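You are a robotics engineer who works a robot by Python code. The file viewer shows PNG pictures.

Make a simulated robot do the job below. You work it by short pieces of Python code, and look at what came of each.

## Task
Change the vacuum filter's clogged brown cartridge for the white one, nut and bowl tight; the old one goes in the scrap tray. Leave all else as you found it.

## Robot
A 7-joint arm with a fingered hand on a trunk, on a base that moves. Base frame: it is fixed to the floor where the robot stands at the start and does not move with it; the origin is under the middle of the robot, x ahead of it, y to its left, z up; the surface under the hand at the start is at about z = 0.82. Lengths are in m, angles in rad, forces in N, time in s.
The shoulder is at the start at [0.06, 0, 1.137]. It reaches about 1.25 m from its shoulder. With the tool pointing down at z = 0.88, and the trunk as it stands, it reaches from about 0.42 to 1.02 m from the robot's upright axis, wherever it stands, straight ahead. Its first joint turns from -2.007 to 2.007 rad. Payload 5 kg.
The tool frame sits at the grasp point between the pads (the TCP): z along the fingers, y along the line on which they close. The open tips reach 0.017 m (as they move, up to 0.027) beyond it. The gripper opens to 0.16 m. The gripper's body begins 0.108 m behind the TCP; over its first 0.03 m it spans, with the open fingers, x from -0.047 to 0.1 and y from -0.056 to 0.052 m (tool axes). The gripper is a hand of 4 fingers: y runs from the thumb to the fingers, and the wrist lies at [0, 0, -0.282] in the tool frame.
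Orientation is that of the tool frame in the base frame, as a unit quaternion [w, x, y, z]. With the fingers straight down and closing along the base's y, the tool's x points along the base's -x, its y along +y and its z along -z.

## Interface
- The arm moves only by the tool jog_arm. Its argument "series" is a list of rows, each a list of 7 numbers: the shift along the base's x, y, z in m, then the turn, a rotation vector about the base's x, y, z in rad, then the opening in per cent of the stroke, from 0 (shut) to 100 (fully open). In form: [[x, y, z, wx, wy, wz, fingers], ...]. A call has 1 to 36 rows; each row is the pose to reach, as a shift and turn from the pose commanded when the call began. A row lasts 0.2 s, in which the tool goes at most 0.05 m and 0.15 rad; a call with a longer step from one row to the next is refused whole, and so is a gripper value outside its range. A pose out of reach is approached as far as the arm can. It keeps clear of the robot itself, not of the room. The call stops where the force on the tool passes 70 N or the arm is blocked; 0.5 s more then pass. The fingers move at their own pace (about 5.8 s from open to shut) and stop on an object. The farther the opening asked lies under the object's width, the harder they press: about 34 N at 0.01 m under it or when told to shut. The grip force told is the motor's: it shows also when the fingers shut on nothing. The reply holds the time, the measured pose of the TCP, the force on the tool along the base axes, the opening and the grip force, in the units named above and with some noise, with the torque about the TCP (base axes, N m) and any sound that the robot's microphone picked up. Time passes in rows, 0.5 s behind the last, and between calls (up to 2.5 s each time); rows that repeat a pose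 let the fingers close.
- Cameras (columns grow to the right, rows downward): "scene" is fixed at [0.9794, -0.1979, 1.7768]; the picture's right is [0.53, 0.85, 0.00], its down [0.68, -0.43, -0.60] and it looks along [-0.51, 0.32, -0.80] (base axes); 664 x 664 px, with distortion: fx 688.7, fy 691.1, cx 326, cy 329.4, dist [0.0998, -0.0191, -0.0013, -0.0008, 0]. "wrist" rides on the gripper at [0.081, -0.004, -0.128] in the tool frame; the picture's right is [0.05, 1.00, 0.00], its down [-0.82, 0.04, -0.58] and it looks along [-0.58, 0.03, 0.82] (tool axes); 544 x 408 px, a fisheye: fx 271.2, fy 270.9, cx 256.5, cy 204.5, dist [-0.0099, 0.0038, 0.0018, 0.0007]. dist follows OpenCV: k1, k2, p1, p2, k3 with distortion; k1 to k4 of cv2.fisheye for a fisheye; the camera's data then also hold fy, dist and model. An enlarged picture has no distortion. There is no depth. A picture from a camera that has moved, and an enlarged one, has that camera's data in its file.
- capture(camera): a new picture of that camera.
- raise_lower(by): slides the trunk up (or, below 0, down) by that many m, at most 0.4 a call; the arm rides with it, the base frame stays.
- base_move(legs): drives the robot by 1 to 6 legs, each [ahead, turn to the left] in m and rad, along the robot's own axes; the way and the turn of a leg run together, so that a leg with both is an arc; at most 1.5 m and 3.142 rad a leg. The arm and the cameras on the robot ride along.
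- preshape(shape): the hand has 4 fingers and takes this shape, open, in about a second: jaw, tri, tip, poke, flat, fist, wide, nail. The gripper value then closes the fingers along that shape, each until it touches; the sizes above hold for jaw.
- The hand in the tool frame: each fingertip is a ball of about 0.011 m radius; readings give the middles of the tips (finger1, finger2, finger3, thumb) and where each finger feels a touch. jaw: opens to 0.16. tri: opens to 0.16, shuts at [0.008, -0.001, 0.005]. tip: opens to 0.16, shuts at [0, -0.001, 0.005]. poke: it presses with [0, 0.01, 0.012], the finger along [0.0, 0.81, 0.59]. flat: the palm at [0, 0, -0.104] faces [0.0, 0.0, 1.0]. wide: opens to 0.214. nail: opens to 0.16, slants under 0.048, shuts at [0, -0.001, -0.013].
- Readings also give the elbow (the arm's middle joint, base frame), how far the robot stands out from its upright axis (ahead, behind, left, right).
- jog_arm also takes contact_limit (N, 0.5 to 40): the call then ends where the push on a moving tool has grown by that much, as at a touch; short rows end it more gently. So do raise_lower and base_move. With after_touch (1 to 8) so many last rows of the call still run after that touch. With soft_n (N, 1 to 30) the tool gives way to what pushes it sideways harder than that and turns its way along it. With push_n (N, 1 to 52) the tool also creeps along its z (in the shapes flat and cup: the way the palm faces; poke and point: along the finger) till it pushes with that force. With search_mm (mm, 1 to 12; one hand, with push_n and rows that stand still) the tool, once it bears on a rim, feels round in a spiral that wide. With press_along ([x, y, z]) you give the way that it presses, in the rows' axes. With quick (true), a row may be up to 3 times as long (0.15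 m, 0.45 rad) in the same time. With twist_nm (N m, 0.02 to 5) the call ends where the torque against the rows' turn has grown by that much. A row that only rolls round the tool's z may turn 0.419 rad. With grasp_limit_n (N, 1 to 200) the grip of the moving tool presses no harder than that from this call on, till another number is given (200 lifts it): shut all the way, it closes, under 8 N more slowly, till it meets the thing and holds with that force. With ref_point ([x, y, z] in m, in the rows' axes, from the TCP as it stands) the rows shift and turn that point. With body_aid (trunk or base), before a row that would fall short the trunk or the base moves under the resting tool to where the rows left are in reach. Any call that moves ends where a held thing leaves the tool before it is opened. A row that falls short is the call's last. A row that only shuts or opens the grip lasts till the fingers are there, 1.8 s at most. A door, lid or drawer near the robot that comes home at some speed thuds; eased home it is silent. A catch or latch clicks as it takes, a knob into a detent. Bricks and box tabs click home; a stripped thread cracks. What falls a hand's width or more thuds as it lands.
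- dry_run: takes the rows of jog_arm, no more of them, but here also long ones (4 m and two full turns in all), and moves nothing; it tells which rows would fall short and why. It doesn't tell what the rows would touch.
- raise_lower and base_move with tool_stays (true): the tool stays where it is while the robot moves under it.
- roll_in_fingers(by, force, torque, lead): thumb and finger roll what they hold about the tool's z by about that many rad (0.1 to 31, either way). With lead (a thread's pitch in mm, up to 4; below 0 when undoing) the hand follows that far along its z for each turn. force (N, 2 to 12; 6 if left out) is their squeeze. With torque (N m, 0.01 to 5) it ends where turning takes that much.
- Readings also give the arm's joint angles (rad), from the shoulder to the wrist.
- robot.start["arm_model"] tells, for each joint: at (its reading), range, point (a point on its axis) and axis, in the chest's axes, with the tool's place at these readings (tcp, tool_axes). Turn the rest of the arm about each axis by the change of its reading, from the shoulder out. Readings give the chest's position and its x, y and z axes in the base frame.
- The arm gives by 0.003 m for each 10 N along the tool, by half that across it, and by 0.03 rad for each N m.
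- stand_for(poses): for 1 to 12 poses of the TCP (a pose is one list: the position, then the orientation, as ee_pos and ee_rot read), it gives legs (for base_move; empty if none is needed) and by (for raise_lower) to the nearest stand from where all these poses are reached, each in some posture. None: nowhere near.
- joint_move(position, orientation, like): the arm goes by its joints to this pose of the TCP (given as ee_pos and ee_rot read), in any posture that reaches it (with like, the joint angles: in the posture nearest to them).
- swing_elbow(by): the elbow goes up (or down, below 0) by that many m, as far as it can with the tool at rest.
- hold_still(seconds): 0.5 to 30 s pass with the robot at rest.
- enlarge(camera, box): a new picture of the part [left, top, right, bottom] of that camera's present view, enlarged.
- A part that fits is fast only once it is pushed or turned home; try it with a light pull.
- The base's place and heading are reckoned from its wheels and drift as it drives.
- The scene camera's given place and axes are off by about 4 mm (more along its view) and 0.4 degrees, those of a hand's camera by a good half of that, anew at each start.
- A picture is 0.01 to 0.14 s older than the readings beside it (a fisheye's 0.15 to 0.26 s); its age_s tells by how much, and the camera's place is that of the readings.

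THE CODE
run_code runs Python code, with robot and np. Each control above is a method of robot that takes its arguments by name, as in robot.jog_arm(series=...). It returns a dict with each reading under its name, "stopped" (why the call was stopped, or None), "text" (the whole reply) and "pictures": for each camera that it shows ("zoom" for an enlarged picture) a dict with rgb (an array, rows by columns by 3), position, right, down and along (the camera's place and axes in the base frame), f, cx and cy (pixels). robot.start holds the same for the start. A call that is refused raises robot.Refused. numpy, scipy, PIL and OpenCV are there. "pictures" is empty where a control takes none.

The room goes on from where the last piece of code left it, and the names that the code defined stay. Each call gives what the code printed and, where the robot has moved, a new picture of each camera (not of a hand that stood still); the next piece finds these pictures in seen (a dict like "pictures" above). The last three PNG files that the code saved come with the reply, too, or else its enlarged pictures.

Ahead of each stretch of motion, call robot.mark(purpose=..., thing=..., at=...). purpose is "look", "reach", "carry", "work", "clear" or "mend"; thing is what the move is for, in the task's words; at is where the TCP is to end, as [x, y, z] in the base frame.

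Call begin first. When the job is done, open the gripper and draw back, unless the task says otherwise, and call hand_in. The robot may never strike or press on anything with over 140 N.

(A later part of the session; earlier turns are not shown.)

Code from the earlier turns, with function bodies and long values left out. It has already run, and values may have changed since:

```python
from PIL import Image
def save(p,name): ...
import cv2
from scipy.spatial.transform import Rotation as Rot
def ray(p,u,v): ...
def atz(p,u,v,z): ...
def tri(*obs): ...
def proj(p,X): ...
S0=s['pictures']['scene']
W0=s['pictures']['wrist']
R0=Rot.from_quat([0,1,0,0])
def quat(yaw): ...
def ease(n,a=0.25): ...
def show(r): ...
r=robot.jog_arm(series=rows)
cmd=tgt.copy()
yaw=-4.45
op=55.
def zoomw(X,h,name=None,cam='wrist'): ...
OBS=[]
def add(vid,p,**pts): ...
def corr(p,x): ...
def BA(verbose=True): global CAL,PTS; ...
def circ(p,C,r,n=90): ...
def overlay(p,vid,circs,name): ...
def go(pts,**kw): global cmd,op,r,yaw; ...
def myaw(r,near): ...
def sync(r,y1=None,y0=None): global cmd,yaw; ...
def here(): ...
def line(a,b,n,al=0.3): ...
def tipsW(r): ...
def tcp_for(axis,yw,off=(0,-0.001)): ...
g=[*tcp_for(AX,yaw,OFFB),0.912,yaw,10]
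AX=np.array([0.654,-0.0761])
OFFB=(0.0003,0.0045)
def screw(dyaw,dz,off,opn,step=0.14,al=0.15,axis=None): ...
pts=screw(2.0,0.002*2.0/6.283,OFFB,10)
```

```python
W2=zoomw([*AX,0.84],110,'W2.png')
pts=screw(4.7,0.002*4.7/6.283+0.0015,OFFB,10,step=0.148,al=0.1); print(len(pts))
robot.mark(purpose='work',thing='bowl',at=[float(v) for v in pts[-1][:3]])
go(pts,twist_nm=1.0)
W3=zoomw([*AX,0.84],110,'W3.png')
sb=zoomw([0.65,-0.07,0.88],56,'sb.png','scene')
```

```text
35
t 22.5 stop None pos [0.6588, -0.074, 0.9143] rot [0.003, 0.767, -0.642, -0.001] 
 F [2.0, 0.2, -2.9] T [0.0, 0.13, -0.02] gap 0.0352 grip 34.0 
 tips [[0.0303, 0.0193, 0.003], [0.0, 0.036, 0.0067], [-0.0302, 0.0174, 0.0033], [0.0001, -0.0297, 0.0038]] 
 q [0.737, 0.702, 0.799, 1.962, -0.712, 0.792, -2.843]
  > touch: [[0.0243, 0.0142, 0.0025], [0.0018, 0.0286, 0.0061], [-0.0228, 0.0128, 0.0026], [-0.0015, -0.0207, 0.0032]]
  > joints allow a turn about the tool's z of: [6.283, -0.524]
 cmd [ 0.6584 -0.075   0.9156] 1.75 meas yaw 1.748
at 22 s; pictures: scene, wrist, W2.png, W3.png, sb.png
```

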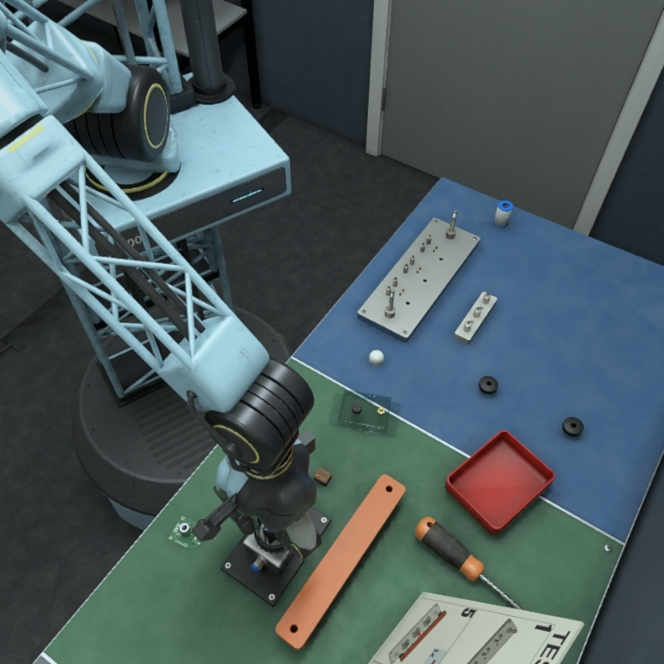

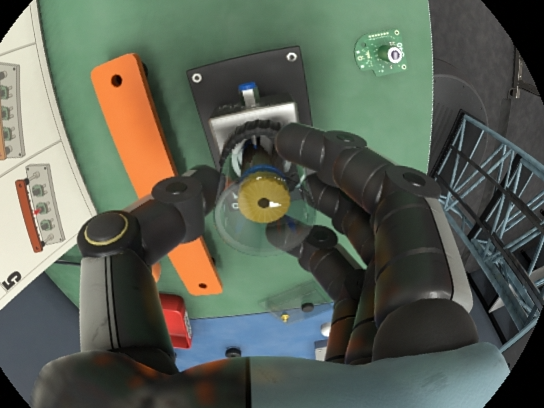

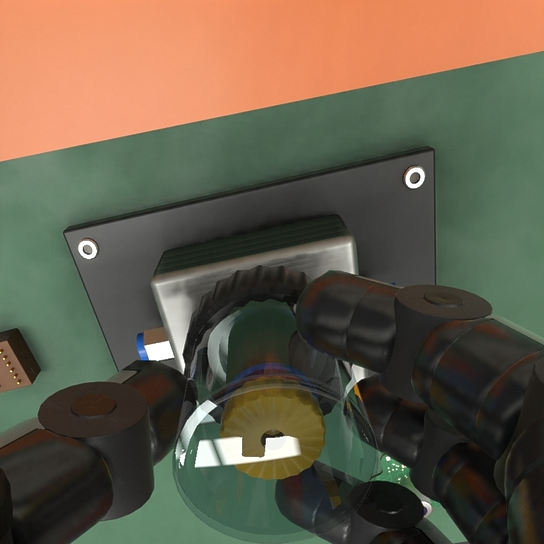

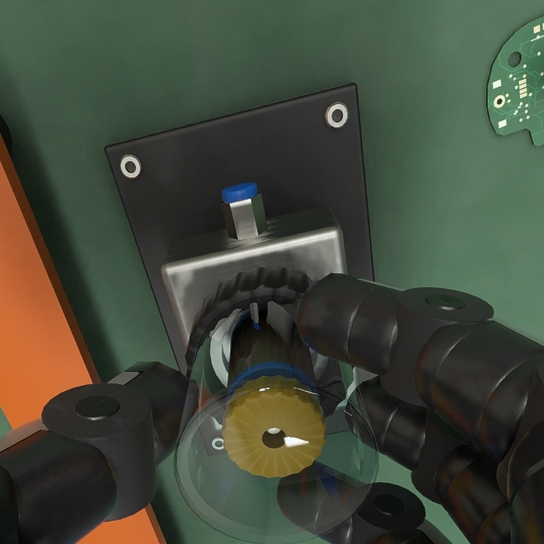

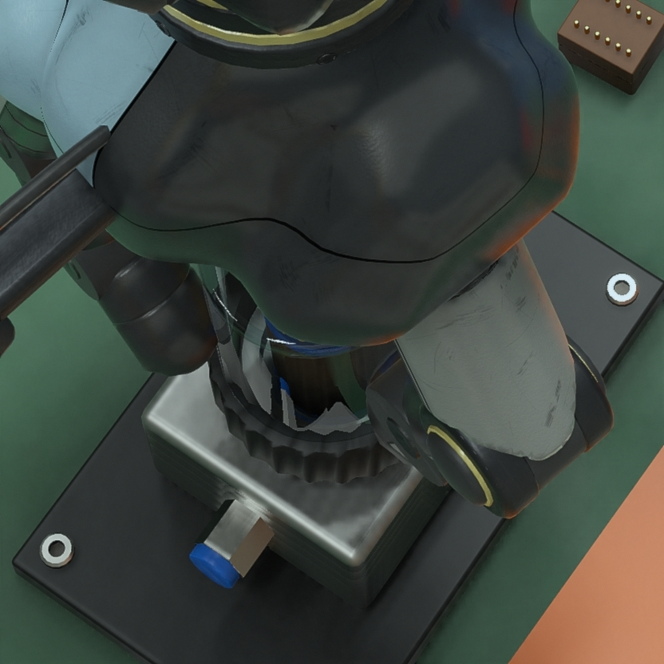

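```python
add('W2',W2,sC=(414.5,177.5),sD=(87.5,249))
add('W3',W3,sB=(336.5,115),sC=(130.5,166.5),nut=(273.5,438))
BA()
def roll(dyaw,opn,step=0.41,al=0.2):
    n=2
    while np.max(np.diff(np.r_[0,ease(n,al)]))*abs(dyaw)>step: n+=1
    return [[*cmd,yaw+dyaw*k,opn] for k in ease(n,al)]
y2=-4.9
g=[*tcp_for(AX,y2,OFFB),0.9148,y2]
pts=[[*cmd,yaw,45]]+roll(y2-yaw,45)+[[*g,38]]+[[*g,10]]*2
print(len(pts))
robot.mark(purpose='reach',thing='bowl',at=[float(v) for v in g[:3]])
go(pts)
```

```text
cost 9.6 S [ 0.0011  0.0002  0.0014 -0.0044 -0.0061 -0.0057] W [ 0.0022 -0.0001 -0.0003  0.0038 -0.0018  0.0029]
nut [ 0.6534 -0.0764  0.9263] [0.0005 0.0006 0.0028]
sA [ 0.5947 -0.0356  0.833 ] [0.0007 0.0007 0.0031]
sB [ 0.6461 -0.1475  0.833 ] [0.0005 0.0005 0.0031]
sC [ 0.7127 -0.1168  0.833 ] [0.0006 0.0005 0.0031]
sD [ 0.6614 -0.005   0.833 ] [0.0007 0.0008 0.0031]
plate mid [ 0.6537 -0.0763  0.833 ]
23
t 30.2 stop None pos [0.6596, -0.0756, 0.9131] rot [0.0, -0.638, 0.77, 0.0] 
 F [5.1, -0.2, -0.1] T [0.03, 0.15, 0.0] gap 0.0371 grip 34.1 
 tips [[0.0299, 0.0209, 0.0051], [-0.0011, 0.0392, 0.0053], [-0.0296, 0.0192, 0.0039], [0.0004, -0.0293, 0.0032]] 
 q [-0.503, 0.714, -0.822, 1.96, 0.735, 0.796, 2.585]
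  > mean force: [4.66, -0.74, -0.15]
  > touch: [[0.023, 0.0187, 0.0049], [-0.0001, 0.032, 0.0059], [-0.0215, 0.0162, 0.0041], [0.0015, -0.0186, 0.0029]]
  > joints allow a turn about the tool's z of: [0.698, -6.283]
 cmd [ 0.6585 -0.0766  0.9148] -4.9 meas yaw -4.899
at 30 s; pictures: scene, wrist
```

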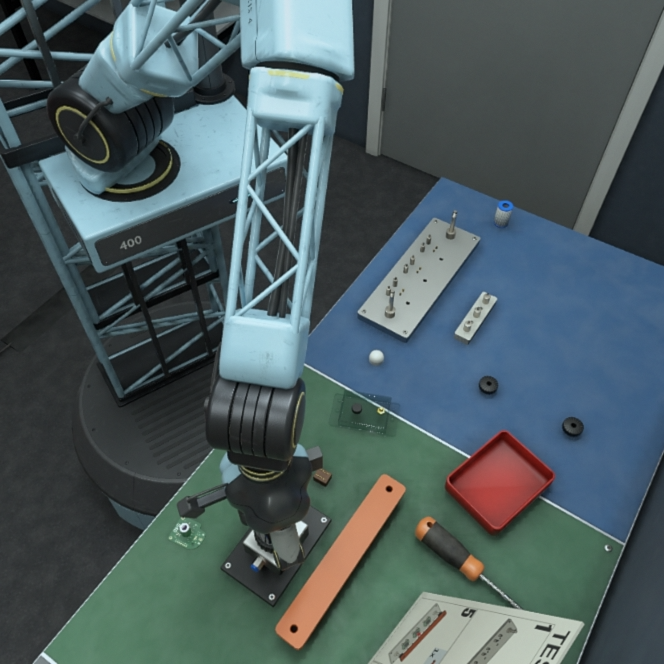

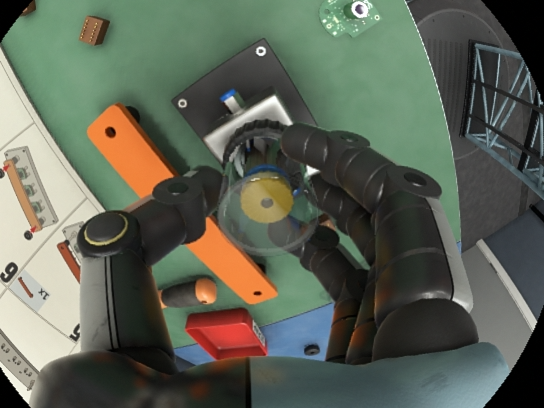

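```python
AX=np.array([0.6537,-0.0763]); OFFB=(0.0005,0.0062)
pts=screw(4.7,0.0025*4.7/6.283+0.0018,OFFB,10,step=0.148,al=0.1); print(len(pts))
robot.mark(purpose='work',thing='bowl',at=[float(v) for v in pts[-1][:3]])
go(pts,twist_nm=1.0)
W4=zoomw([*AX,0.84],110,'W4.png')
sb=zoomw([0.65,-0.07,0.88],56,'sb.png','scene')
```

```text
35
t 37.6 stop None pos [0.6526, -0.0821, 0.9156] rot [0.004, 0.1, 0.995, 0.002] 
 F [2.0, -1.2, -5.1] T [0.16, -0.09, -0.03] gap 0.0349 grip 33.9 
 tips [[0.0299, 0.0209, 0.0051], [0.0001, 0.0401, 0.0061], [-0.0304, 0.0186, 0.0048], [0.0, -0.0279, 0.0027]] 
 q [0.414, 0.557, 0.339, 1.981, -0.288, 0.644, -1.264]
  > touch: [[0.0233, 0.0189, 0.0057], [0.0005, 0.0327, 0.0064], [-0.0224, 0.0172, 0.0057], [0.0015, -0.0183, 0.0029]]
  > joints allow a turn about the tool's z of: [5.411, -2.443]
 cmd [ 0.653  -0.0825  0.9185] -0.2 meas yaw -0.2
at 38 s; pictures: scene, wrist, W4.png, sb.png
```

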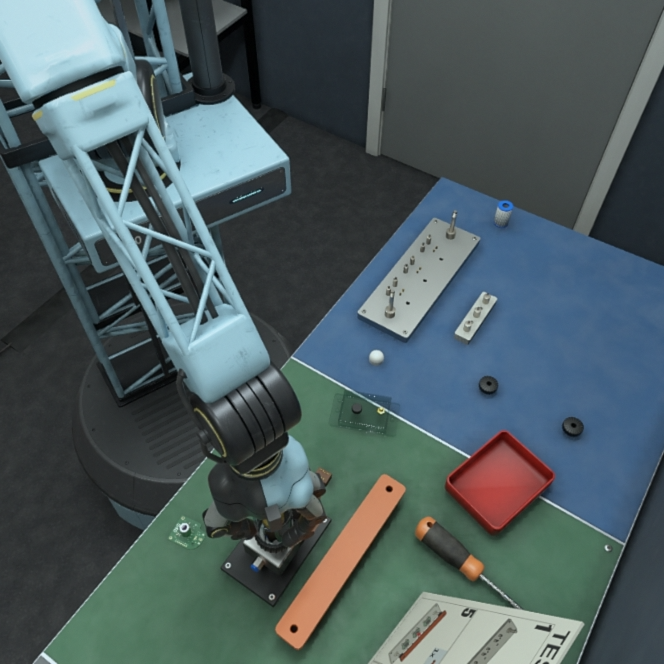

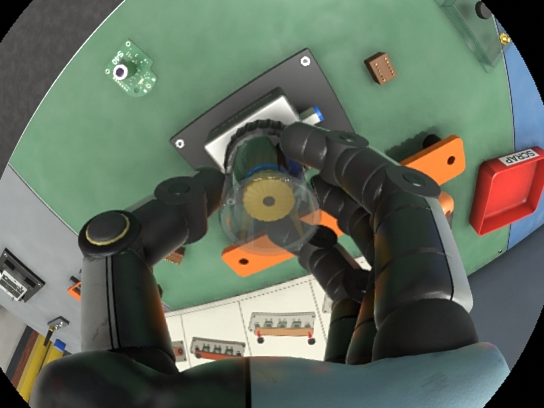

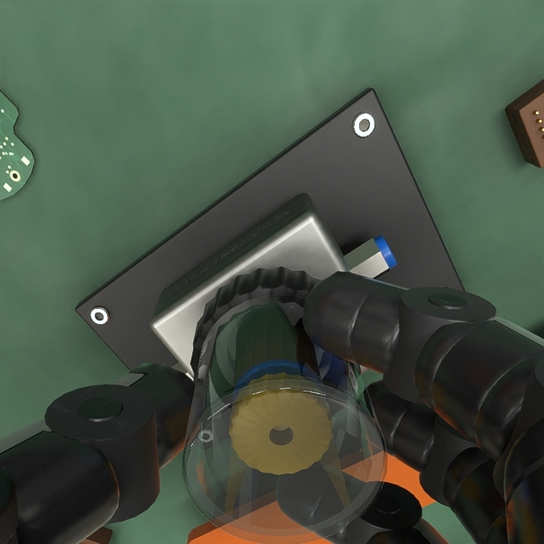

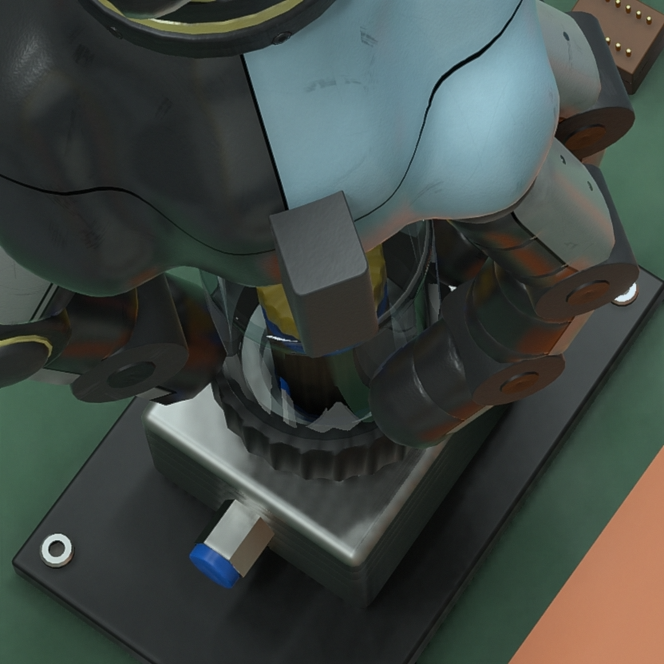

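```python
add('W4',W4,sA=(364,125),sB=(99,315.5),nut=(281.5,435))
pts=screw(2.1,0.002*2.1/6.283,OFFB,10,step=0.148,al=0.12); print(len(pts))
robot.mark(purpose='work',thing='bowl',at=[float(v) for v in pts[-1][:3]])
go(pts,twist_nm=1.0)
W5=zoomw([*AX,0.84],110,'W5.png')
sb=zoomw([0.65,-0.07,0.88],56,'sb.png','scene')
```

```text
16
t 41.0 stop None pos [0.6597, -0.0729, 0.9157] rot [0.002, 0.813, -0.582, 0.0] 
 F [3.9, 1.6, -6.0] T [0.01, 0.12, -0.03] gap 0.0342 grip 34.4 
 tips [[0.0294, 0.0209, 0.0061], [0.0001, 0.0401, 0.0061], [-0.0293, 0.017, 0.0051], [0.0, -0.0279, 0.0027]] 
 q [0.787, 0.737, 0.878, 1.96, -0.785, 0.829, -2.934]
  > touch: [[0.0226, 0.0189, 0.006], [0.0006, 0.0317, 0.0058], [-0.0222, 0.0167, 0.0047], [0.0012, -0.0188, 0.0026]]
  > joints allow a turn about the tool's z of: [6.283, -0.349]
 cmd [ 0.6594 -0.0738  0.9191] 1.9 meas yaw 1.899
at 41 s; pictures: scene, wrist, W5.png, sb.png
```

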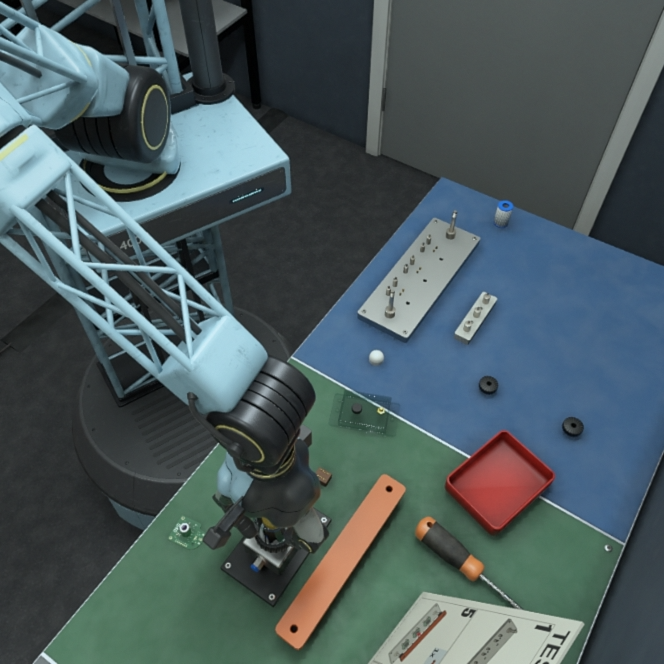

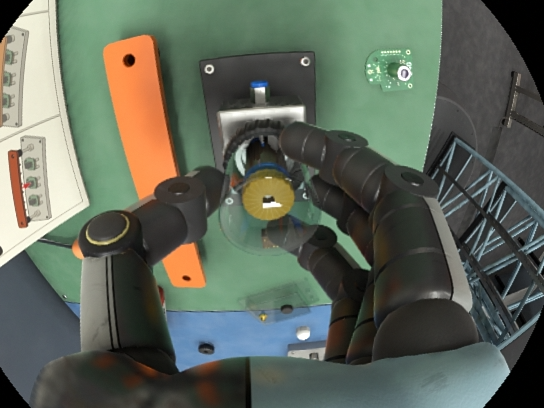

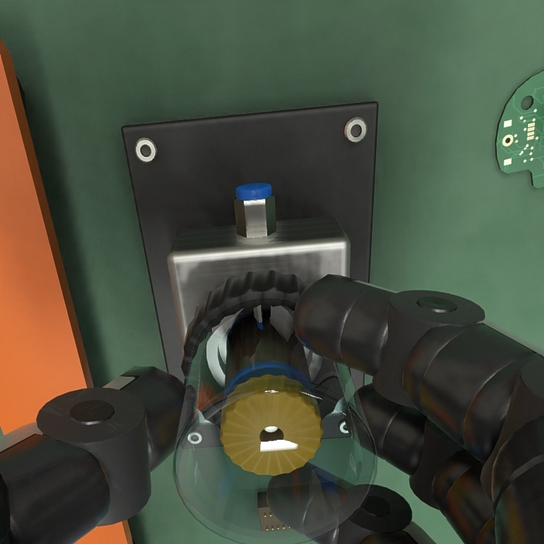

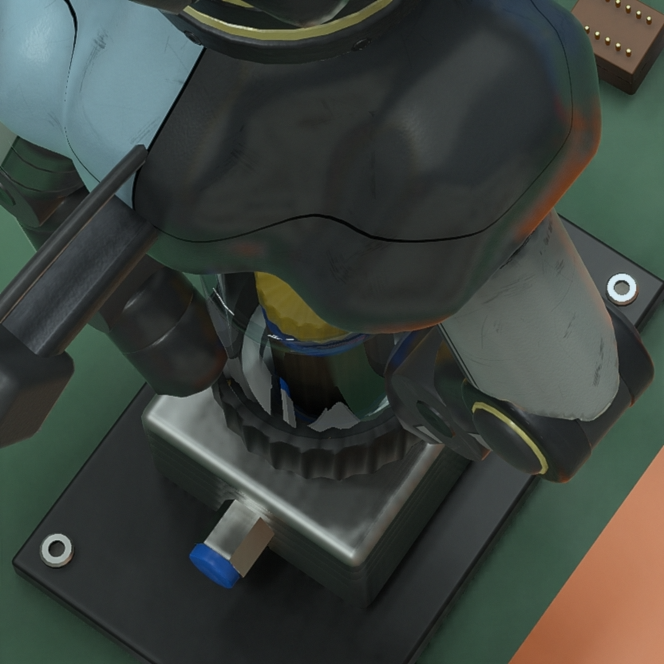

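```python
add('W5',W5,sB=(356.5,130),sC=(145.5,150),sD=(194.5,438.5))
y2=-4.9
g=[*tcp_for(AX,y2,OFFB),0.916,y2]
pts=[[*cmd,yaw,48]]+roll(y2-yaw,48)+[[*g,40]]+[[*g,10]]*2
robot.mark(purpose='reach',thing='bowl',at=[float(v) for v in g[:3]])
go(pts)
if not r['stopped'] and r['grip_force']>25:
    pts=screw(3.4,0.0017*3.4/6.283+0.002,OFFB,10,step=0.148,al=0.1); print(len(pts))
    robot.mark(purpose='work',thing='bowl',at=[float(v) for v in pts[-1][:3]])
    go(pts,twist_nm=1.0)
W6=zoomw([*AX,0.84],110,'W6.png')
sb=zoomw([0.65,-0.07,0.88],56,'sb.png','scene')
```

```text
t 49.7 stop None pos [0.6601, -0.0766, 0.9153] rot [-0.001, -0.638, 0.77, 0.004] 
 F [3.9, -0.9, -0.7] T [0.01, 0.14, 0.03] gap 0.0377 grip 34.3 
 tips [[0.0299, 0.0231, 0.0051], [-0.0003, 0.0394, 0.0058], [-0.0299, 0.019, 0.003], [0.0, -0.0279, 0.0027]] 
 q [-0.435, 0.672, -0.726, 1.957, 0.644, 0.764, 2.658]
  > mean force: [3.8, -0.11, -0.14]
  > touch: [[0.023, 0.02, 0.0049], [0.0012, 0.0322, 0.006], [-0.0217, 0.0159, 0.0024], [0.0008, -0.0196, 0.0032]]
  > joints allow a turn about the tool's z of: [0.698, -6.283]
 cmd [ 0.6599 -0.077   0.916 ] -4.9 meas yaw -4.899
25
t 55.1 stop None pos [0.6472, -0.0766, 0.9162] rot [0.004, 0.682, 0.732, 0.005] 
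 F [-0.9, -0.2, -2.7] T [0.0, -0.18, -0.07] gap 0.0356 grip 34.1 
 tips [[0.0304, 0.0226, 0.0046], [0.0004, 0.0393, 0.0072], [-0.0297, 0.0173, 0.0043], [-0.0004, -0.0271, 0.0029]] 
 q [0.213, 0.522, 0.099, 2.0, -0.082, 0.613, -0.129]
  > touch: [[0.0234, 0.0199, 0.0056], [0.0005, 0.0329, 0.0062], [-0.0224, 0.0159, 0.0041], [0.0014, -0.0187, 0.0031]]
  > joints allow a turn about the tool's z of: [4.189, -3.665]
 cmd [ 0.6476 -0.0772  0.9189] -1.5 meas yaw -1.5
at 55 s; pictures: scene, wrist, W6.png, sb.png
```

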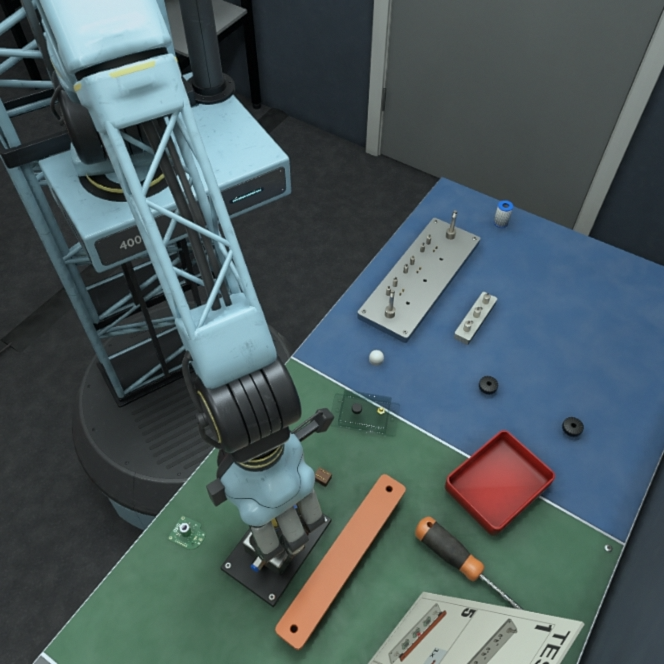

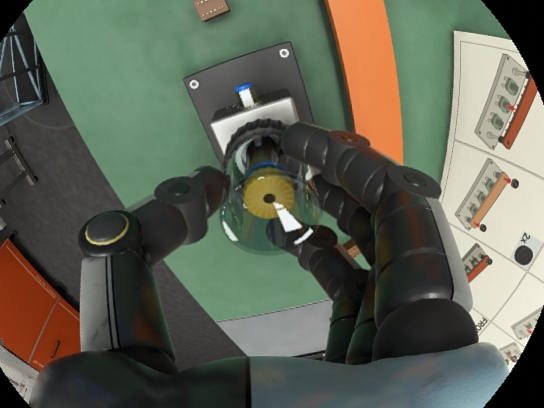

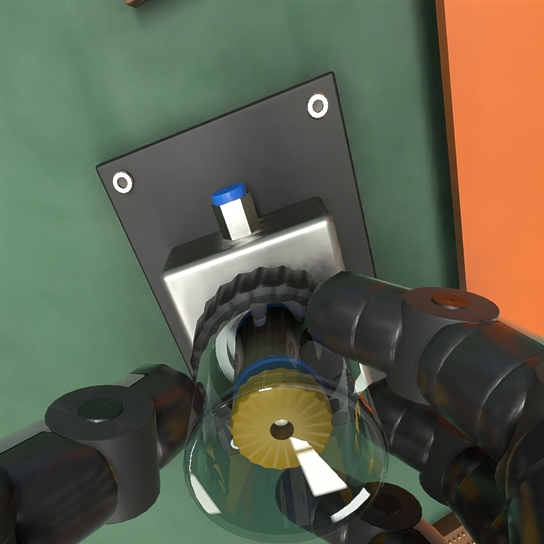

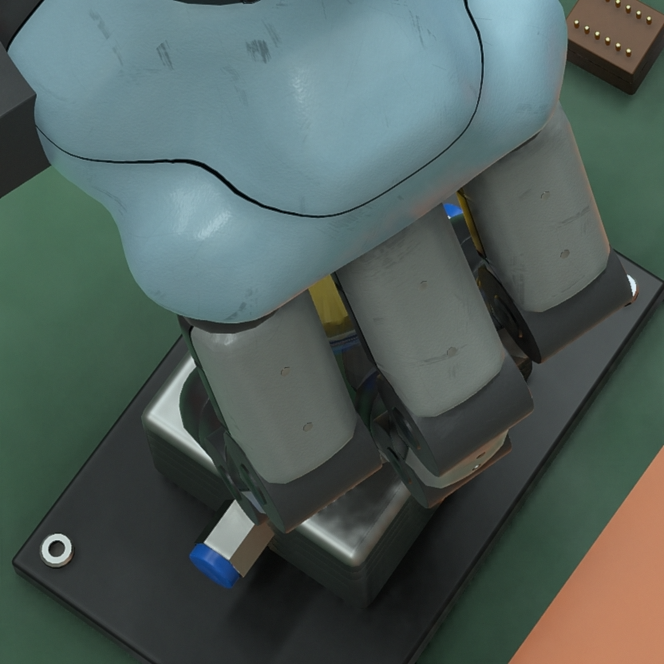

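```python
add('W6',W6,sA=(122.5,182),sD=(317.5,105.5),nut=(282.5,428.5))
pts=screw(3.3,0.002*3.3/6.283+0.0004,OFFB,10,step=0.148,al=0.1); print(len(pts))
robot.mark(purpose='work',thing='bowl',at=[float(v) for v in pts[-1][:3]])
go(pts,twist_nm=1.0)
W7=zoomw([*AX,0.84],110,'W7.png')
sb=zoomw([0.65,-0.07,0.88],56,'sb.png','scene')
BA()
```

```text
24
t 60.4 stop None pos [0.6596, -0.0755, 0.9199] rot [0.001, 0.783, -0.622, 0.002] 
 F [0.0, 0.3, -1.1] T [0.0, 0.02, -0.03] gap 0.0349 grip 24.1 
 tips [[0.0304, 0.0226, 0.0046], [0.0002, 0.0414, 0.0062], [-0.0304, 0.0186, 0.0051], [-0.0004, -0.0271, 0.0029]] 
 q [0.792, 0.73, 0.881, 1.962, -0.778, 0.827, -2.841]
  > touch: [[0.0225, 0.0199, 0.005], [0.0003, 0.0337, 0.0066], [-0.0217, 0.0169, 0.0046], [0.0023, -0.0185, 0.0025]]
  > joints allow a turn about the tool's z of: [6.283, -0.349]
 cmd [ 0.6596 -0.0744  0.9204] 1.8 meas yaw 1.799
cost 38.9 S [ 0.0052  0.0011 -0.0038 -0.0028 -0.0085 -0.0063] W [ 0.0006 -0.0004 -0.0003  0.0033 -0.0016  0.0068]
nut [ 0.6544 -0.075   0.9239] [0.0003 0.0003 0.0026]
sA [ 0.595  -0.0344  0.8308] [0.0005 0.0005 0.0029]
sB [ 0.647  -0.1471  0.8307] [0.0004 0.0004 0.0029]
sC [ 0.714  -0.116   0.8307] [0.0004 0.0004 0.0029]
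sD [ 0.662  -0.0034  0.8307] [0.0004 0.0005 0.0029]
plate mid [ 0.6545 -0.0752  0.8307]
at 60 s; pictures: scene, wrist, W7.png, sb.png
```

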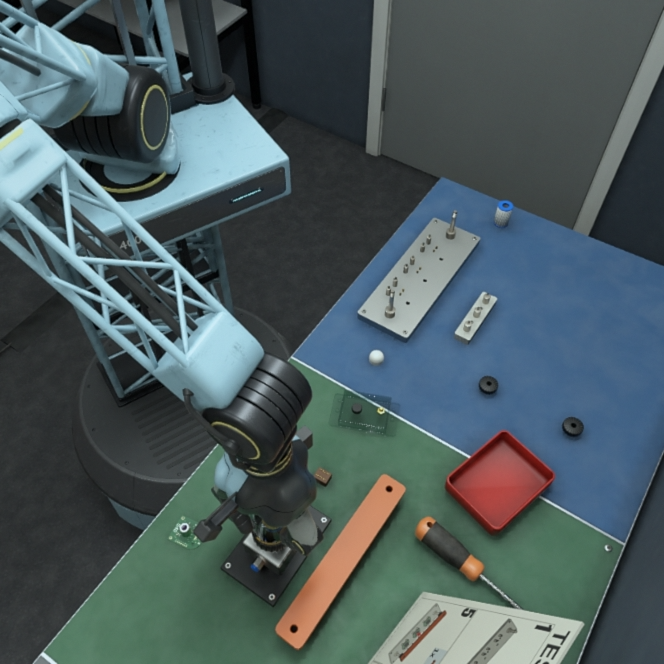

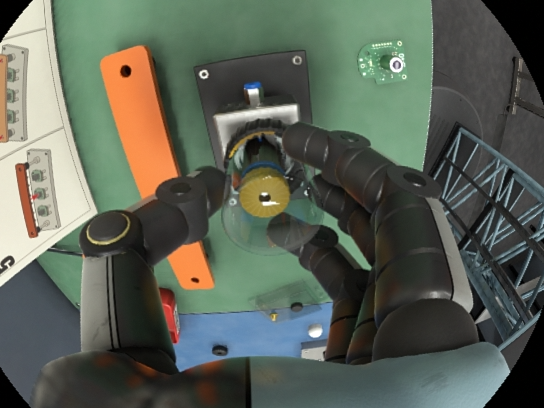

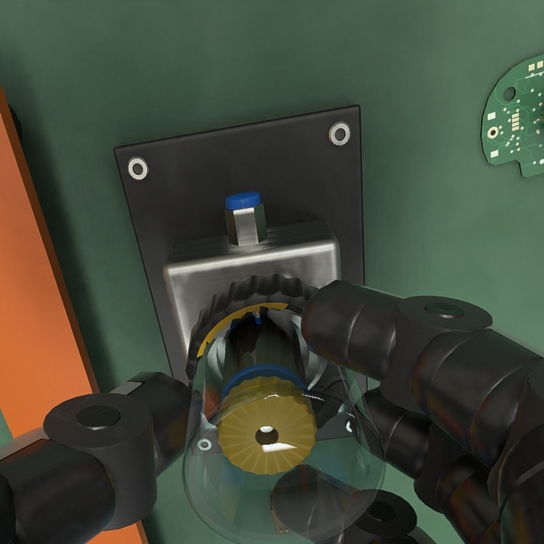

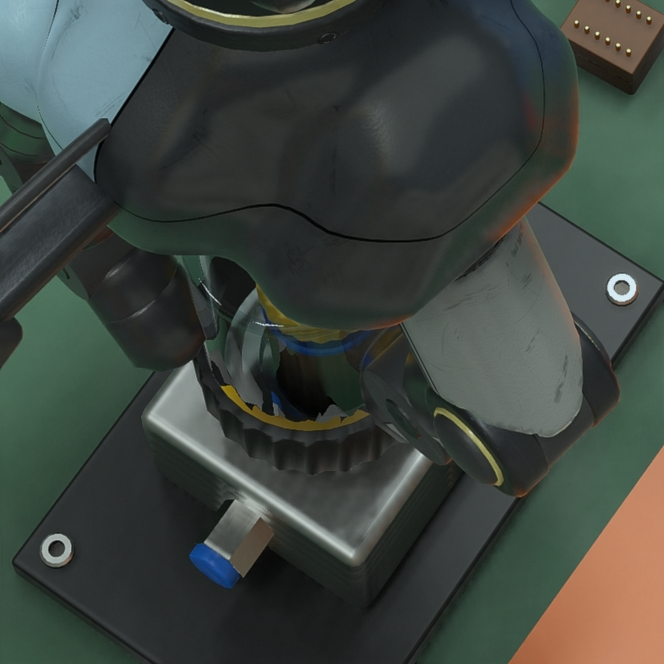

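```python
rfree=r; cmd_free=cmd.copy()
def ortho(p,vid,x0,x1,y0,y1,z,res=0.0007,name='or.png',marks=()):
    q=corr(p,CAL.get(vid,CAL['W']))
    xs=np.arange(x1,x0,-res); ys=np.arange(y1,y0,-res)
    X,Y=np.meshgrid(xs,ys,indexing='ij'); uv=proj(q,np.stack([X.ravel(),Y.ravel(),np.full(X.size,z)],1)).reshape(*X.shape,2).astype(np.float32)
    im=cv2.remap(p['rgb'],uv[...,0],uv[...,1],cv2.INTER_LINEAR)
    for x in np.arange(np.ceil(x0*20)/20,x1,0.05):
        i=int((x1-x)/res); cv2.line(im,(0,i),(len(ys),i),(255,255,0),1); cv2.putText(im,'%.2f'%x,(2,i-2),0,0.4,(255,255,255))
    for y in np.arange(np.ceil(y0*20)/20,y1,0.05):
        j=int((y1-y)/res); cv2.line(im,(j,0),(j,len(xs)),(255,255,0),1); cv2.putText(im,'%.2f'%y,(j+2,12),0,0.4,(255,255,255))
    Image.fromarray(im).save(name)
ortho(W0,'W0',0.45,0.9,-0.38,0.12,0.822,name='or1.png')
ortho(S0,'S',0.22,0.92,-0.15,0.72,0.822,res=0.001,name='or2.png')
for vid,p,n,u,v in OBS: print(vid,n,(proj(corr(p,CAL[vid]),PTS[n])[0]-[u,v]).round(1),end='; ')
for k in CAL: print(k,CAL[k]-(CAL['W'] if k not in 'SW' else 0))
w,x,y,z=r['ee_rot']; Rm=Rot.from_quat([x,y,z,w]); print(Rm.inv().apply(W7['position']-np.array(r['ee_pos'])),Rm.inv().apply([W7['right'],W7['along']]))
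Rc=Rot.from_rotvec([0,0,yaw])*R0; print(Rc.inv().apply(W7['position']-cmd),Rc.inv().apply([W7['right'],W7['along']]))
wz=zoomw([*AX,0.885],60,'wz.png')
```

```text
S sA [-0.1  0.8]; S sB [-0.9  0.2]; S sC [-0.  0.]; S sD [-0.3 -1.3]; S nut [1.3 0.2]; W0 sA [-0.3 -0.9]; W0 sB [-0.2  0.8]; W0 sC [1.5 0.8]; W0 nut [-0.3  0.6]; W0 sD [-0.4 -1.3]; W0 nut [0.4 0.6]; W1 sA [ 0.2 -0.3]; W1 sB [-0.7 -0.8]; W1 sC [-0.9  0.8]; W1 sD [ 1.2 -0. ]; W1 nut [0.3 0.1]; W2 sC [0.3 0.2]; W2 sD [-0.2 -1. ]; W3 sB [-0.3  0.7]; W3 sC [-0.4  0.3]; W3 nut [ 0.6 -1.1]; W4 sA [ 0.4 -0.1]; W4 sB [-1.   0.3]; W4 nut [-0.1  0.1]; W5 sB [0.8 2.2]; W5 sC [ 1.9 -1.6]; W5 sD [-3.2 -0.7]; W6 sA [ 0.2 -0.6]; W6 sD [0.7 0.5]; W6 nut [-1.1  0.3]; S [ 0.0052  0.0011 -0.0038 -0.0028 -0.0085 -0.0063]
W [ 0.0006 -0.0004 -0.0003  0.0033 -0.0016  0.0068]
W0 [ 0.0006  0.0004 -0.0002  0.0001  0.003  -0.0017]
W1 [ 0.0002  0.      0.      0.0003  0.0015 -0.003 ]
W2 [ 0.0001 -0.0007 -0.0004  0.002  -0.0001  0.001 ]
W3 [ 0.     -0.0004  0.0005 -0.0004 -0.0004 -0.0008]
W4 [-0.0005  0.0004 -0.0003 -0.0005 -0.0015 -0.0002]
W5 [ 0.0003  0.0001  0.0004 -0.0004 -0.002   0.0049]
W6 [-0.0006  0.0003  0.     -0.0003 -0.0008  0.0015]
[ 0.0792 -0.0045 -0.1283] [[ 0.0534  0.9986 -0.0002]
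 [-0.5763  0.031   0.8168]]
[ 0.0797 -0.0041 -0.1281] [[ 0.0524  0.9986  0.0005]
 [-0.5727  0.0297  0.8193]]
at 60 s; pictures: or1.png, or2.png, wz.png
```

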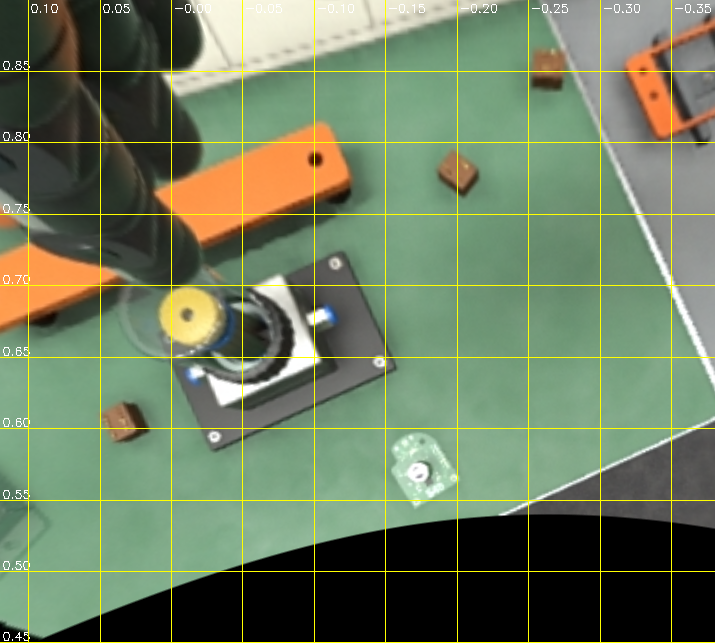

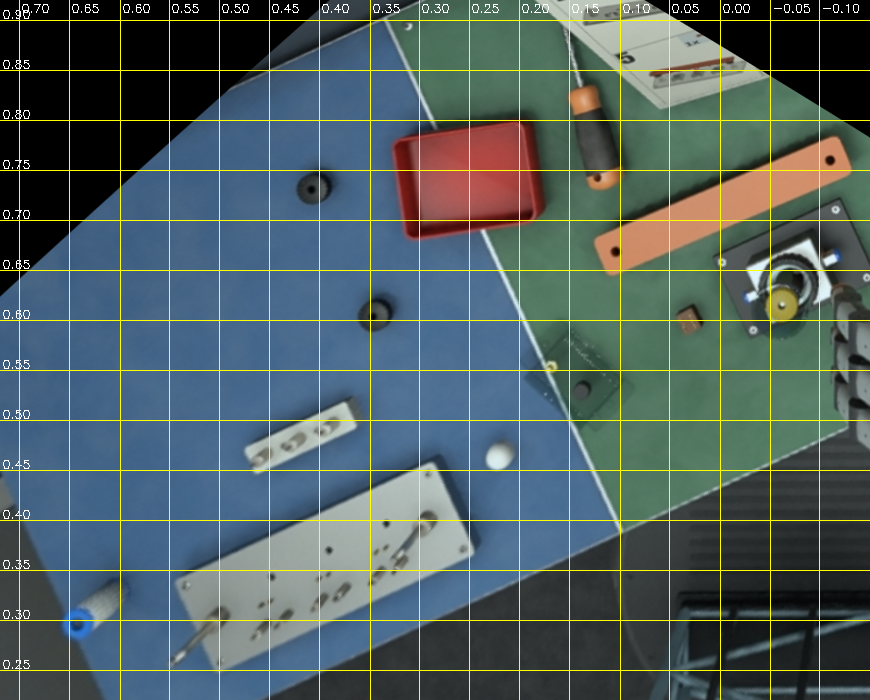

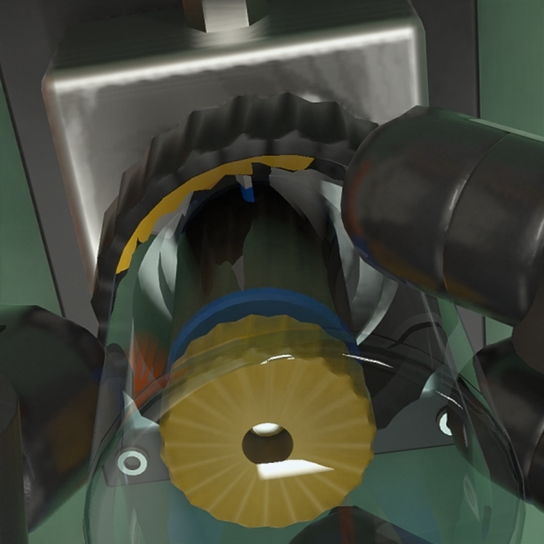

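```python
def path(way,rad=0.03,vmax=0.03,yaw1=None,op1=None,yr=(0.0,1.0),opr=(0.0,1.0),al=0.25,nmin=3):
    P=[cmd.copy()]+[np.array(w,float) for w in way]; D=[P[0]]
    for i in range(1,len(P)-1):
        a,b,c_=P[i-1],P[i],P[i+1]; rr=rad[i-1] if np.ndim(rad) else rad
        la=np.linalg.norm(b-a); lc=np.linalg.norm(c_-b)
        p0=b+(a-b)/la*min(rr,la*(0.5 if i>1 else 0.9)); p1=b+(c_-b)/lc*min(rr,lc*(0.5 if i<len(P)-2 else 0.9))
        D+=[(1-t)**2*p0+2*t*(1-t)*b+t*t*p1 for t in np.linspace(0,1,20)]
    D=np.array(D+[P[-1]]); S=np.r_[0,np.cumsum(np.linalg.norm(np.diff(D,axis=0),axis=1))]; L=S[-1]
    y1=yaw if yaw1 is None else yaw1; o1=op if op1 is None else op1
    def ramp(k,rg):
        t=np.clip((k-rg[0])/(rg[1]-rg[0]),0,1); return t if rg==(0.0,1.0) else 0.5*t+0.5*t*t*(3-2*t)
    for n in range(nmin,200):
        k=ease(n,al)
        out=np.column_stack([np.interp(k*L,S,D[:,j]) for j in range(3)]+[yaw+(y1-yaw)*ramp(k,yr),op+(o1-op)*ramp(k,opr)])
        d=np.diff(np.vstack([here(),out]),axis=0)
        if np.linalg.norm(d[:,:3],axis=1).max()<=vmax and np.abs(d[:,3]).max()<=0.145: break
    return [list(o) for o in out]
BS=np.array([0.665,-0.245]); yb=0.8
t0=tcp_for(AX,yaw,(0.0005,0.0075)); t1=tcp_for(BS,yb,(0.0005,0.0075))
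pts=path([[*t0,1.025],[*t1,1.025],[*t1,0.905]],rad=[0.03,0.06],yaw1=yb,yr=(0.22,0.9))
print(len(pts)); print(np.array(pts))
robot.mark(purpose='carry',thing='bowl',at=[float(t1[0]),float(t1[1]),0.875])
go(pts)
W8=zoomw([*BS,0.875],80,'W8.png')
sb=zoomw([*AX,0.88],56,'sb.png','scene')
sc=zoomw([*BS,0.88],56,'sc.png','scene')
```

```text
16
[[ 0.6597 -0.0744  0.9258  1.8    10.    ]
 [ 0.6599 -0.0743  0.9413  1.8    10.    ]
 [ 0.6602 -0.0743  0.9646  1.8    10.    ]
 [ 0.6605 -0.0742  0.992   1.8    10.    ]
 [ 0.6612 -0.082   1.0179  1.754  10.    ]
 [ 0.6628 -0.1082  1.025   1.6599 10.    ]
 [ 0.6644 -0.1361  1.025   1.5423 10.    ]
 [ 0.6659 -0.164   1.025   1.4096 10.    ]
 [ 0.6675 -0.1919  1.0249  1.2703 10.    ]
 [ 0.669  -0.2192  1.0201  1.1327 10.    ]
 [ 0.6702 -0.2406  1.0029  1.0054 10.    ]
 [ 0.6707 -0.2492  0.9766  0.8967 10.    ]
 [ 0.6707 -0.2499  0.9492  0.8164 10.    ]
 [ 0.6707 -0.2499  0.926   0.8    10.    ]
 [ 0.6707 -0.2499  0.9105  0.8    10.    ]
 [ 0.6707 -0.2499  0.905   0.8    10.    ]]
t 64.0 stop None pos [0.6699, -0.2489, 0.9047] rot [-0.001, -0.391, 0.92, 0.001] 
 F [0.0, 0.3, -0.3] T [-0.03, -0.01, 0.02] gap 0.0344 grip 23.6 
 tips [[0.0305, 0.0214, 0.006], [0.0002, 0.0414, 0.0062], [-0.0304, 0.0186, 0.0051], [0.0, -0.0262, 0.003]] 
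 q [0.899, 0.757, 0.698, 1.813, -0.651, 0.817, -2.243]
  > touch: [[0.0232, 0.0199, 0.006], [-0.0011, 0.033, 0.0064], [-0.0217, 0.018, 0.0048], [0.0008, -0.018, 0.003]]
  > joints allow a turn about the tool's z of: [6.283, -1.047]
 cmd [ 0.6707 -0.2499  0.905 ] 0.8 meas yaw 0.804
at 64 s; pictures: scene, wrist, W8.png, sb.png, sc.png
```

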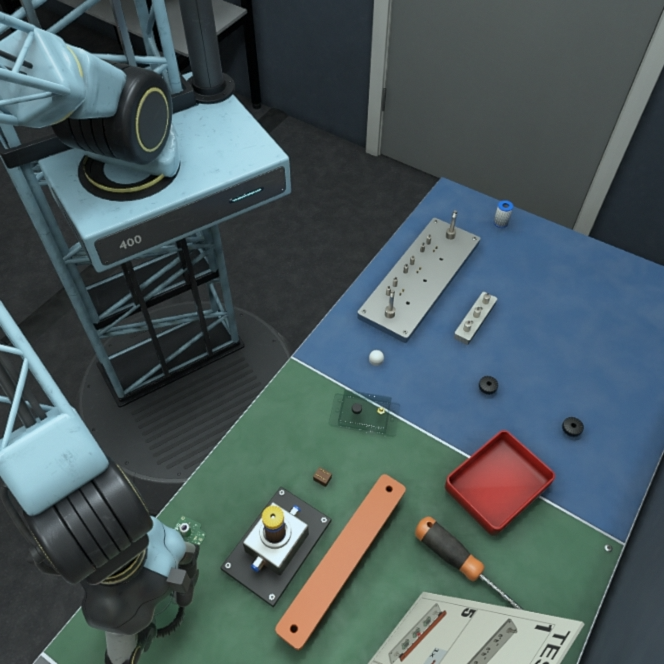

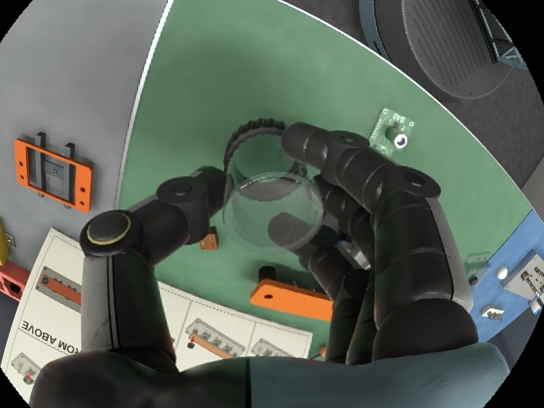

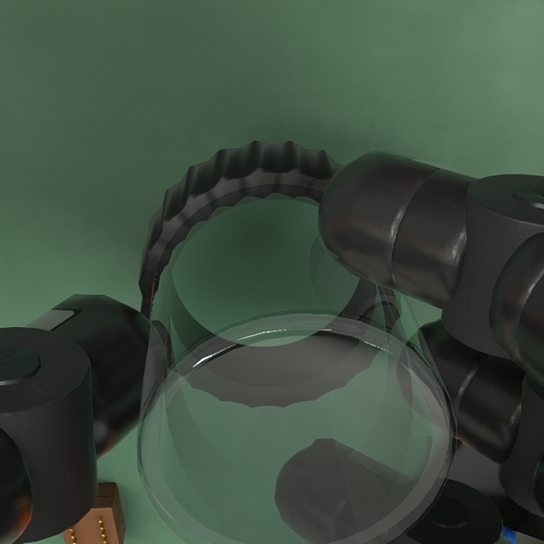

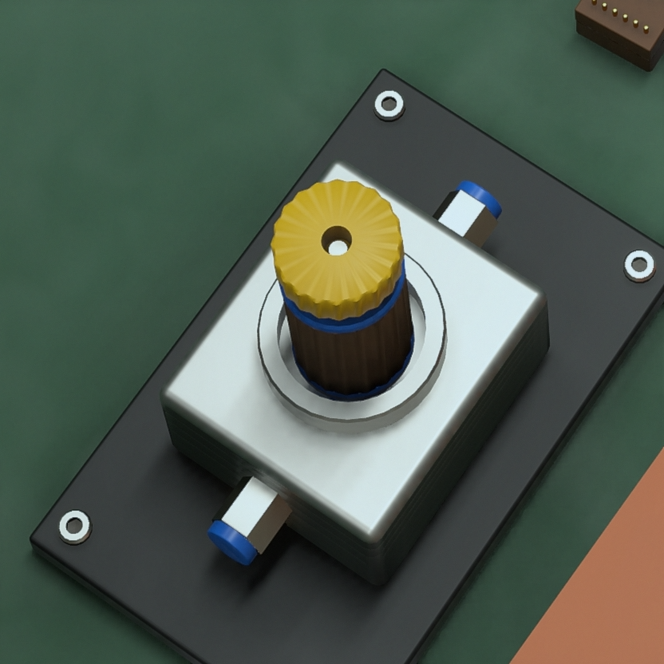

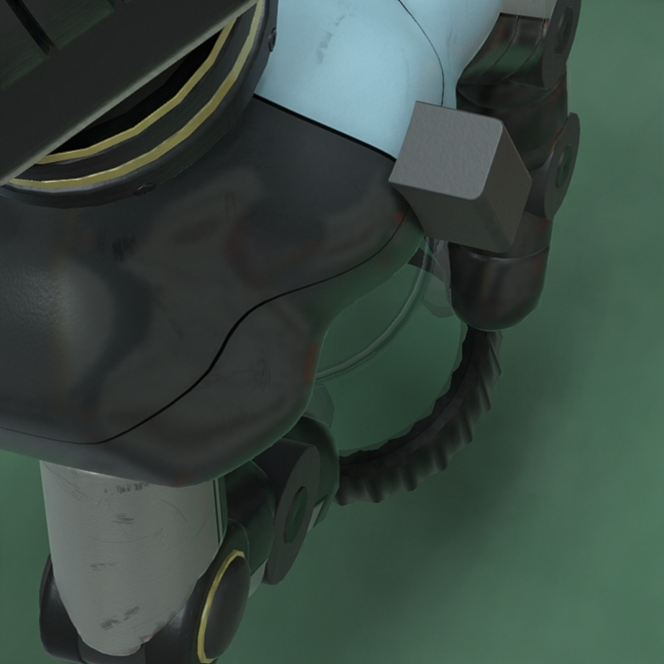

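```python
S1=sb
pts=line(here(),[*cmd[:2],0.864,yaw,10],9,0.2)
go(pts,contact_limit=3)
W9=zoomw([*BS,0.845],80,'W9.png')
```

```text
t 66.4 stop stopped in row 9: the force on the tool changed by as much as was asked; the commanded pose now lies on the row's line, as far along as the tool got pos [0.6702, -0.2492, 0.8691] rot [0.0, -0.391, 0.92, 0.001] 
 F [-1.0, -0.1, 0.1] T [0.01, -0.01, 0.04] gap 0.0342 grip 27.7 
 tips [[0.0305, 0.0214, 0.006], [0.0004, 0.0403, 0.0056], [-0.0304, 0.0186, 0.0051], [-0.0001, -0.0267, 0.0033]] 
 q [0.873, 0.801, 0.66, 1.817, -0.688, 0.768, -2.218]
  > touch: [[0.0221, 0.0189, 0.0055], [-0.0016, 0.0331, 0.0052], [-0.0225, 0.0186, 0.0045], [0.0013, -0.017, 0.0034]]
  > joints allow a turn about the tool's z of: [6.283, -1.047]
  > stopped in row 9: the force on the tool changed by as much as was asked; the commanded pose now lies on the row's line, as far along as the tool got
 cmd [ 0.6702 -0.2492  0.8691] 0.804 meas yaw 0.804
at 66 s; pictures: scene, wrist, W9.png
```

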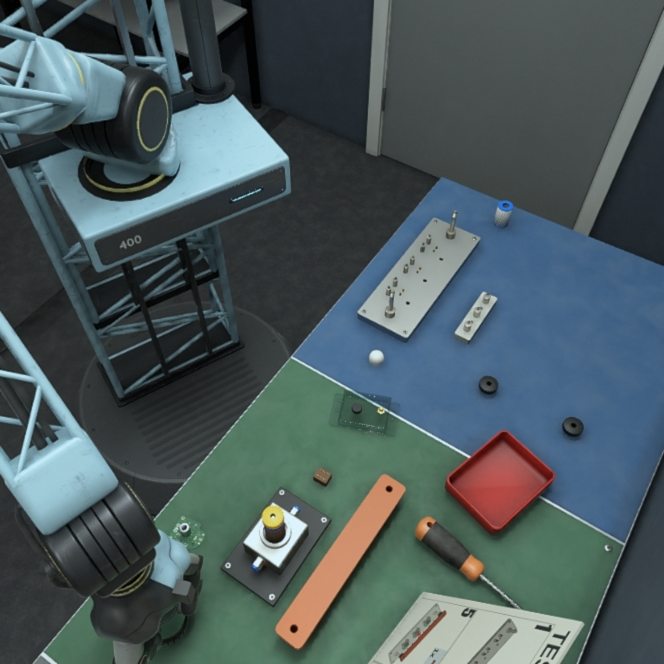

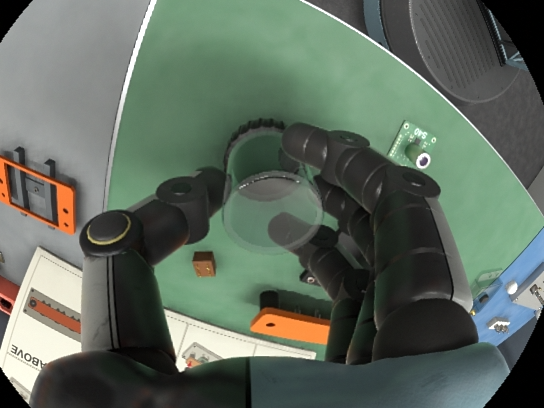

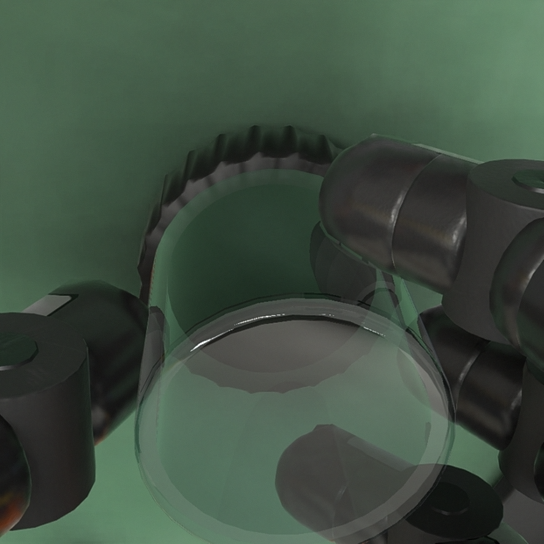

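```python
cmd=np.array([0.6707,-0.2499,0.8693]); yaw=0.8
bowl_pose=here().copy()
robot.mark(purpose='clear',thing='bowl',at=[0.665,-0.235,0.965])
pts=[[*cmd,yaw,52]]; op=52.
pts+=path([[0.667,-0.247,0.93],[0.665,-0.235,0.965]],op1=65)
go(pts)
robot.mark(purpose='reach',thing='nut',at=[0.654,-0.076,0.926])
r=robot.preshape(shape='tip'); op=100.; show(r)
Wb=zoomw([*BS,0.86],70,'Wb.png')
AX=np.array([0.654,-0.076])
pts=path([[*tcp_for(AX,0.4),0.955]],yaw1=0.4,op1=32,vmax=0.013)
pts=[[*p[:4],max(32,100-4.5*(i+1))] for i,p in enumerate(pts)]
print(len(pts))
go(pts)
W10=zoomw([*AX,0.86],100,'W10.png')
W10b=zoomw([*AX,0.915],45,'W10b.png')
```

```text
t 69.1 stop None pos [0.6646, -0.2344, 0.9644] rot [0.0, -0.391, 0.92, -0.001] 
 F [0.8, 0.8, 0.5] T [0.0, 0.04, -0.04] gap 0.1046 grip 0.0 
 tips [[0.0302, 0.0617, 0.0058], [-0.0004, 0.0705, 0.0066], [-0.0298, 0.0618, 0.0056], [-0.0001, -0.0638, 0.0034]] 
 q [0.927, 0.667, 0.752, 1.824, -0.579, 0.885, -2.274]
  > joints allow a turn about the tool's z of: [6.283, -1.047]
 cmd [ 0.665 -0.235  0.965] 0.8 meas yaw 0.804
t 70.0 stop None pos [0.6646, -0.2345, 0.9641] rot [0.0, -0.391, 0.92, 0.0] 
 F [0.5, -0.2, 0.8] T [0.01, 0.02, -0.05] gap 0.1584 grip 0.1 
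 tips [[0.0307, 0.1214, -0.0124], [0.0004, 0.0915, 0.0058], [-0.031, 0.1194, -0.0108], [0.0003, -0.0895, 0.0057]] 
 q [0.927, 0.668, 0.754, 1.822, -0.579, 0.887, -2.274]
16
t 73.7 stop None pos [0.6527, -0.0756, 0.9555] rot [-0.001, -0.201, 0.98, 0.0] 
 F [0.9, 0.5, 0.6] T [-0.04, 0.01, -0.01] gap 0.0503 grip 0.1 
 tips [[0.0295, 0.1228, -0.0136], [0.0003, 0.0328, 0.0053], [-0.0301, 0.1222, -0.0112], [-0.0006, -0.0382, 0.0041]] 
 q [0.648, 0.569, 0.661, 1.965, -0.494, 0.773, -1.674]
  > joints allow a turn about the tool's z of: [6.109, -1.92]
 cmd [ 0.6536 -0.0751  0.955 ] 0.4 meas yaw 0.405
at 74 s; pictures: scene, wrist, Wb.png, W10.png, W10b.png
```

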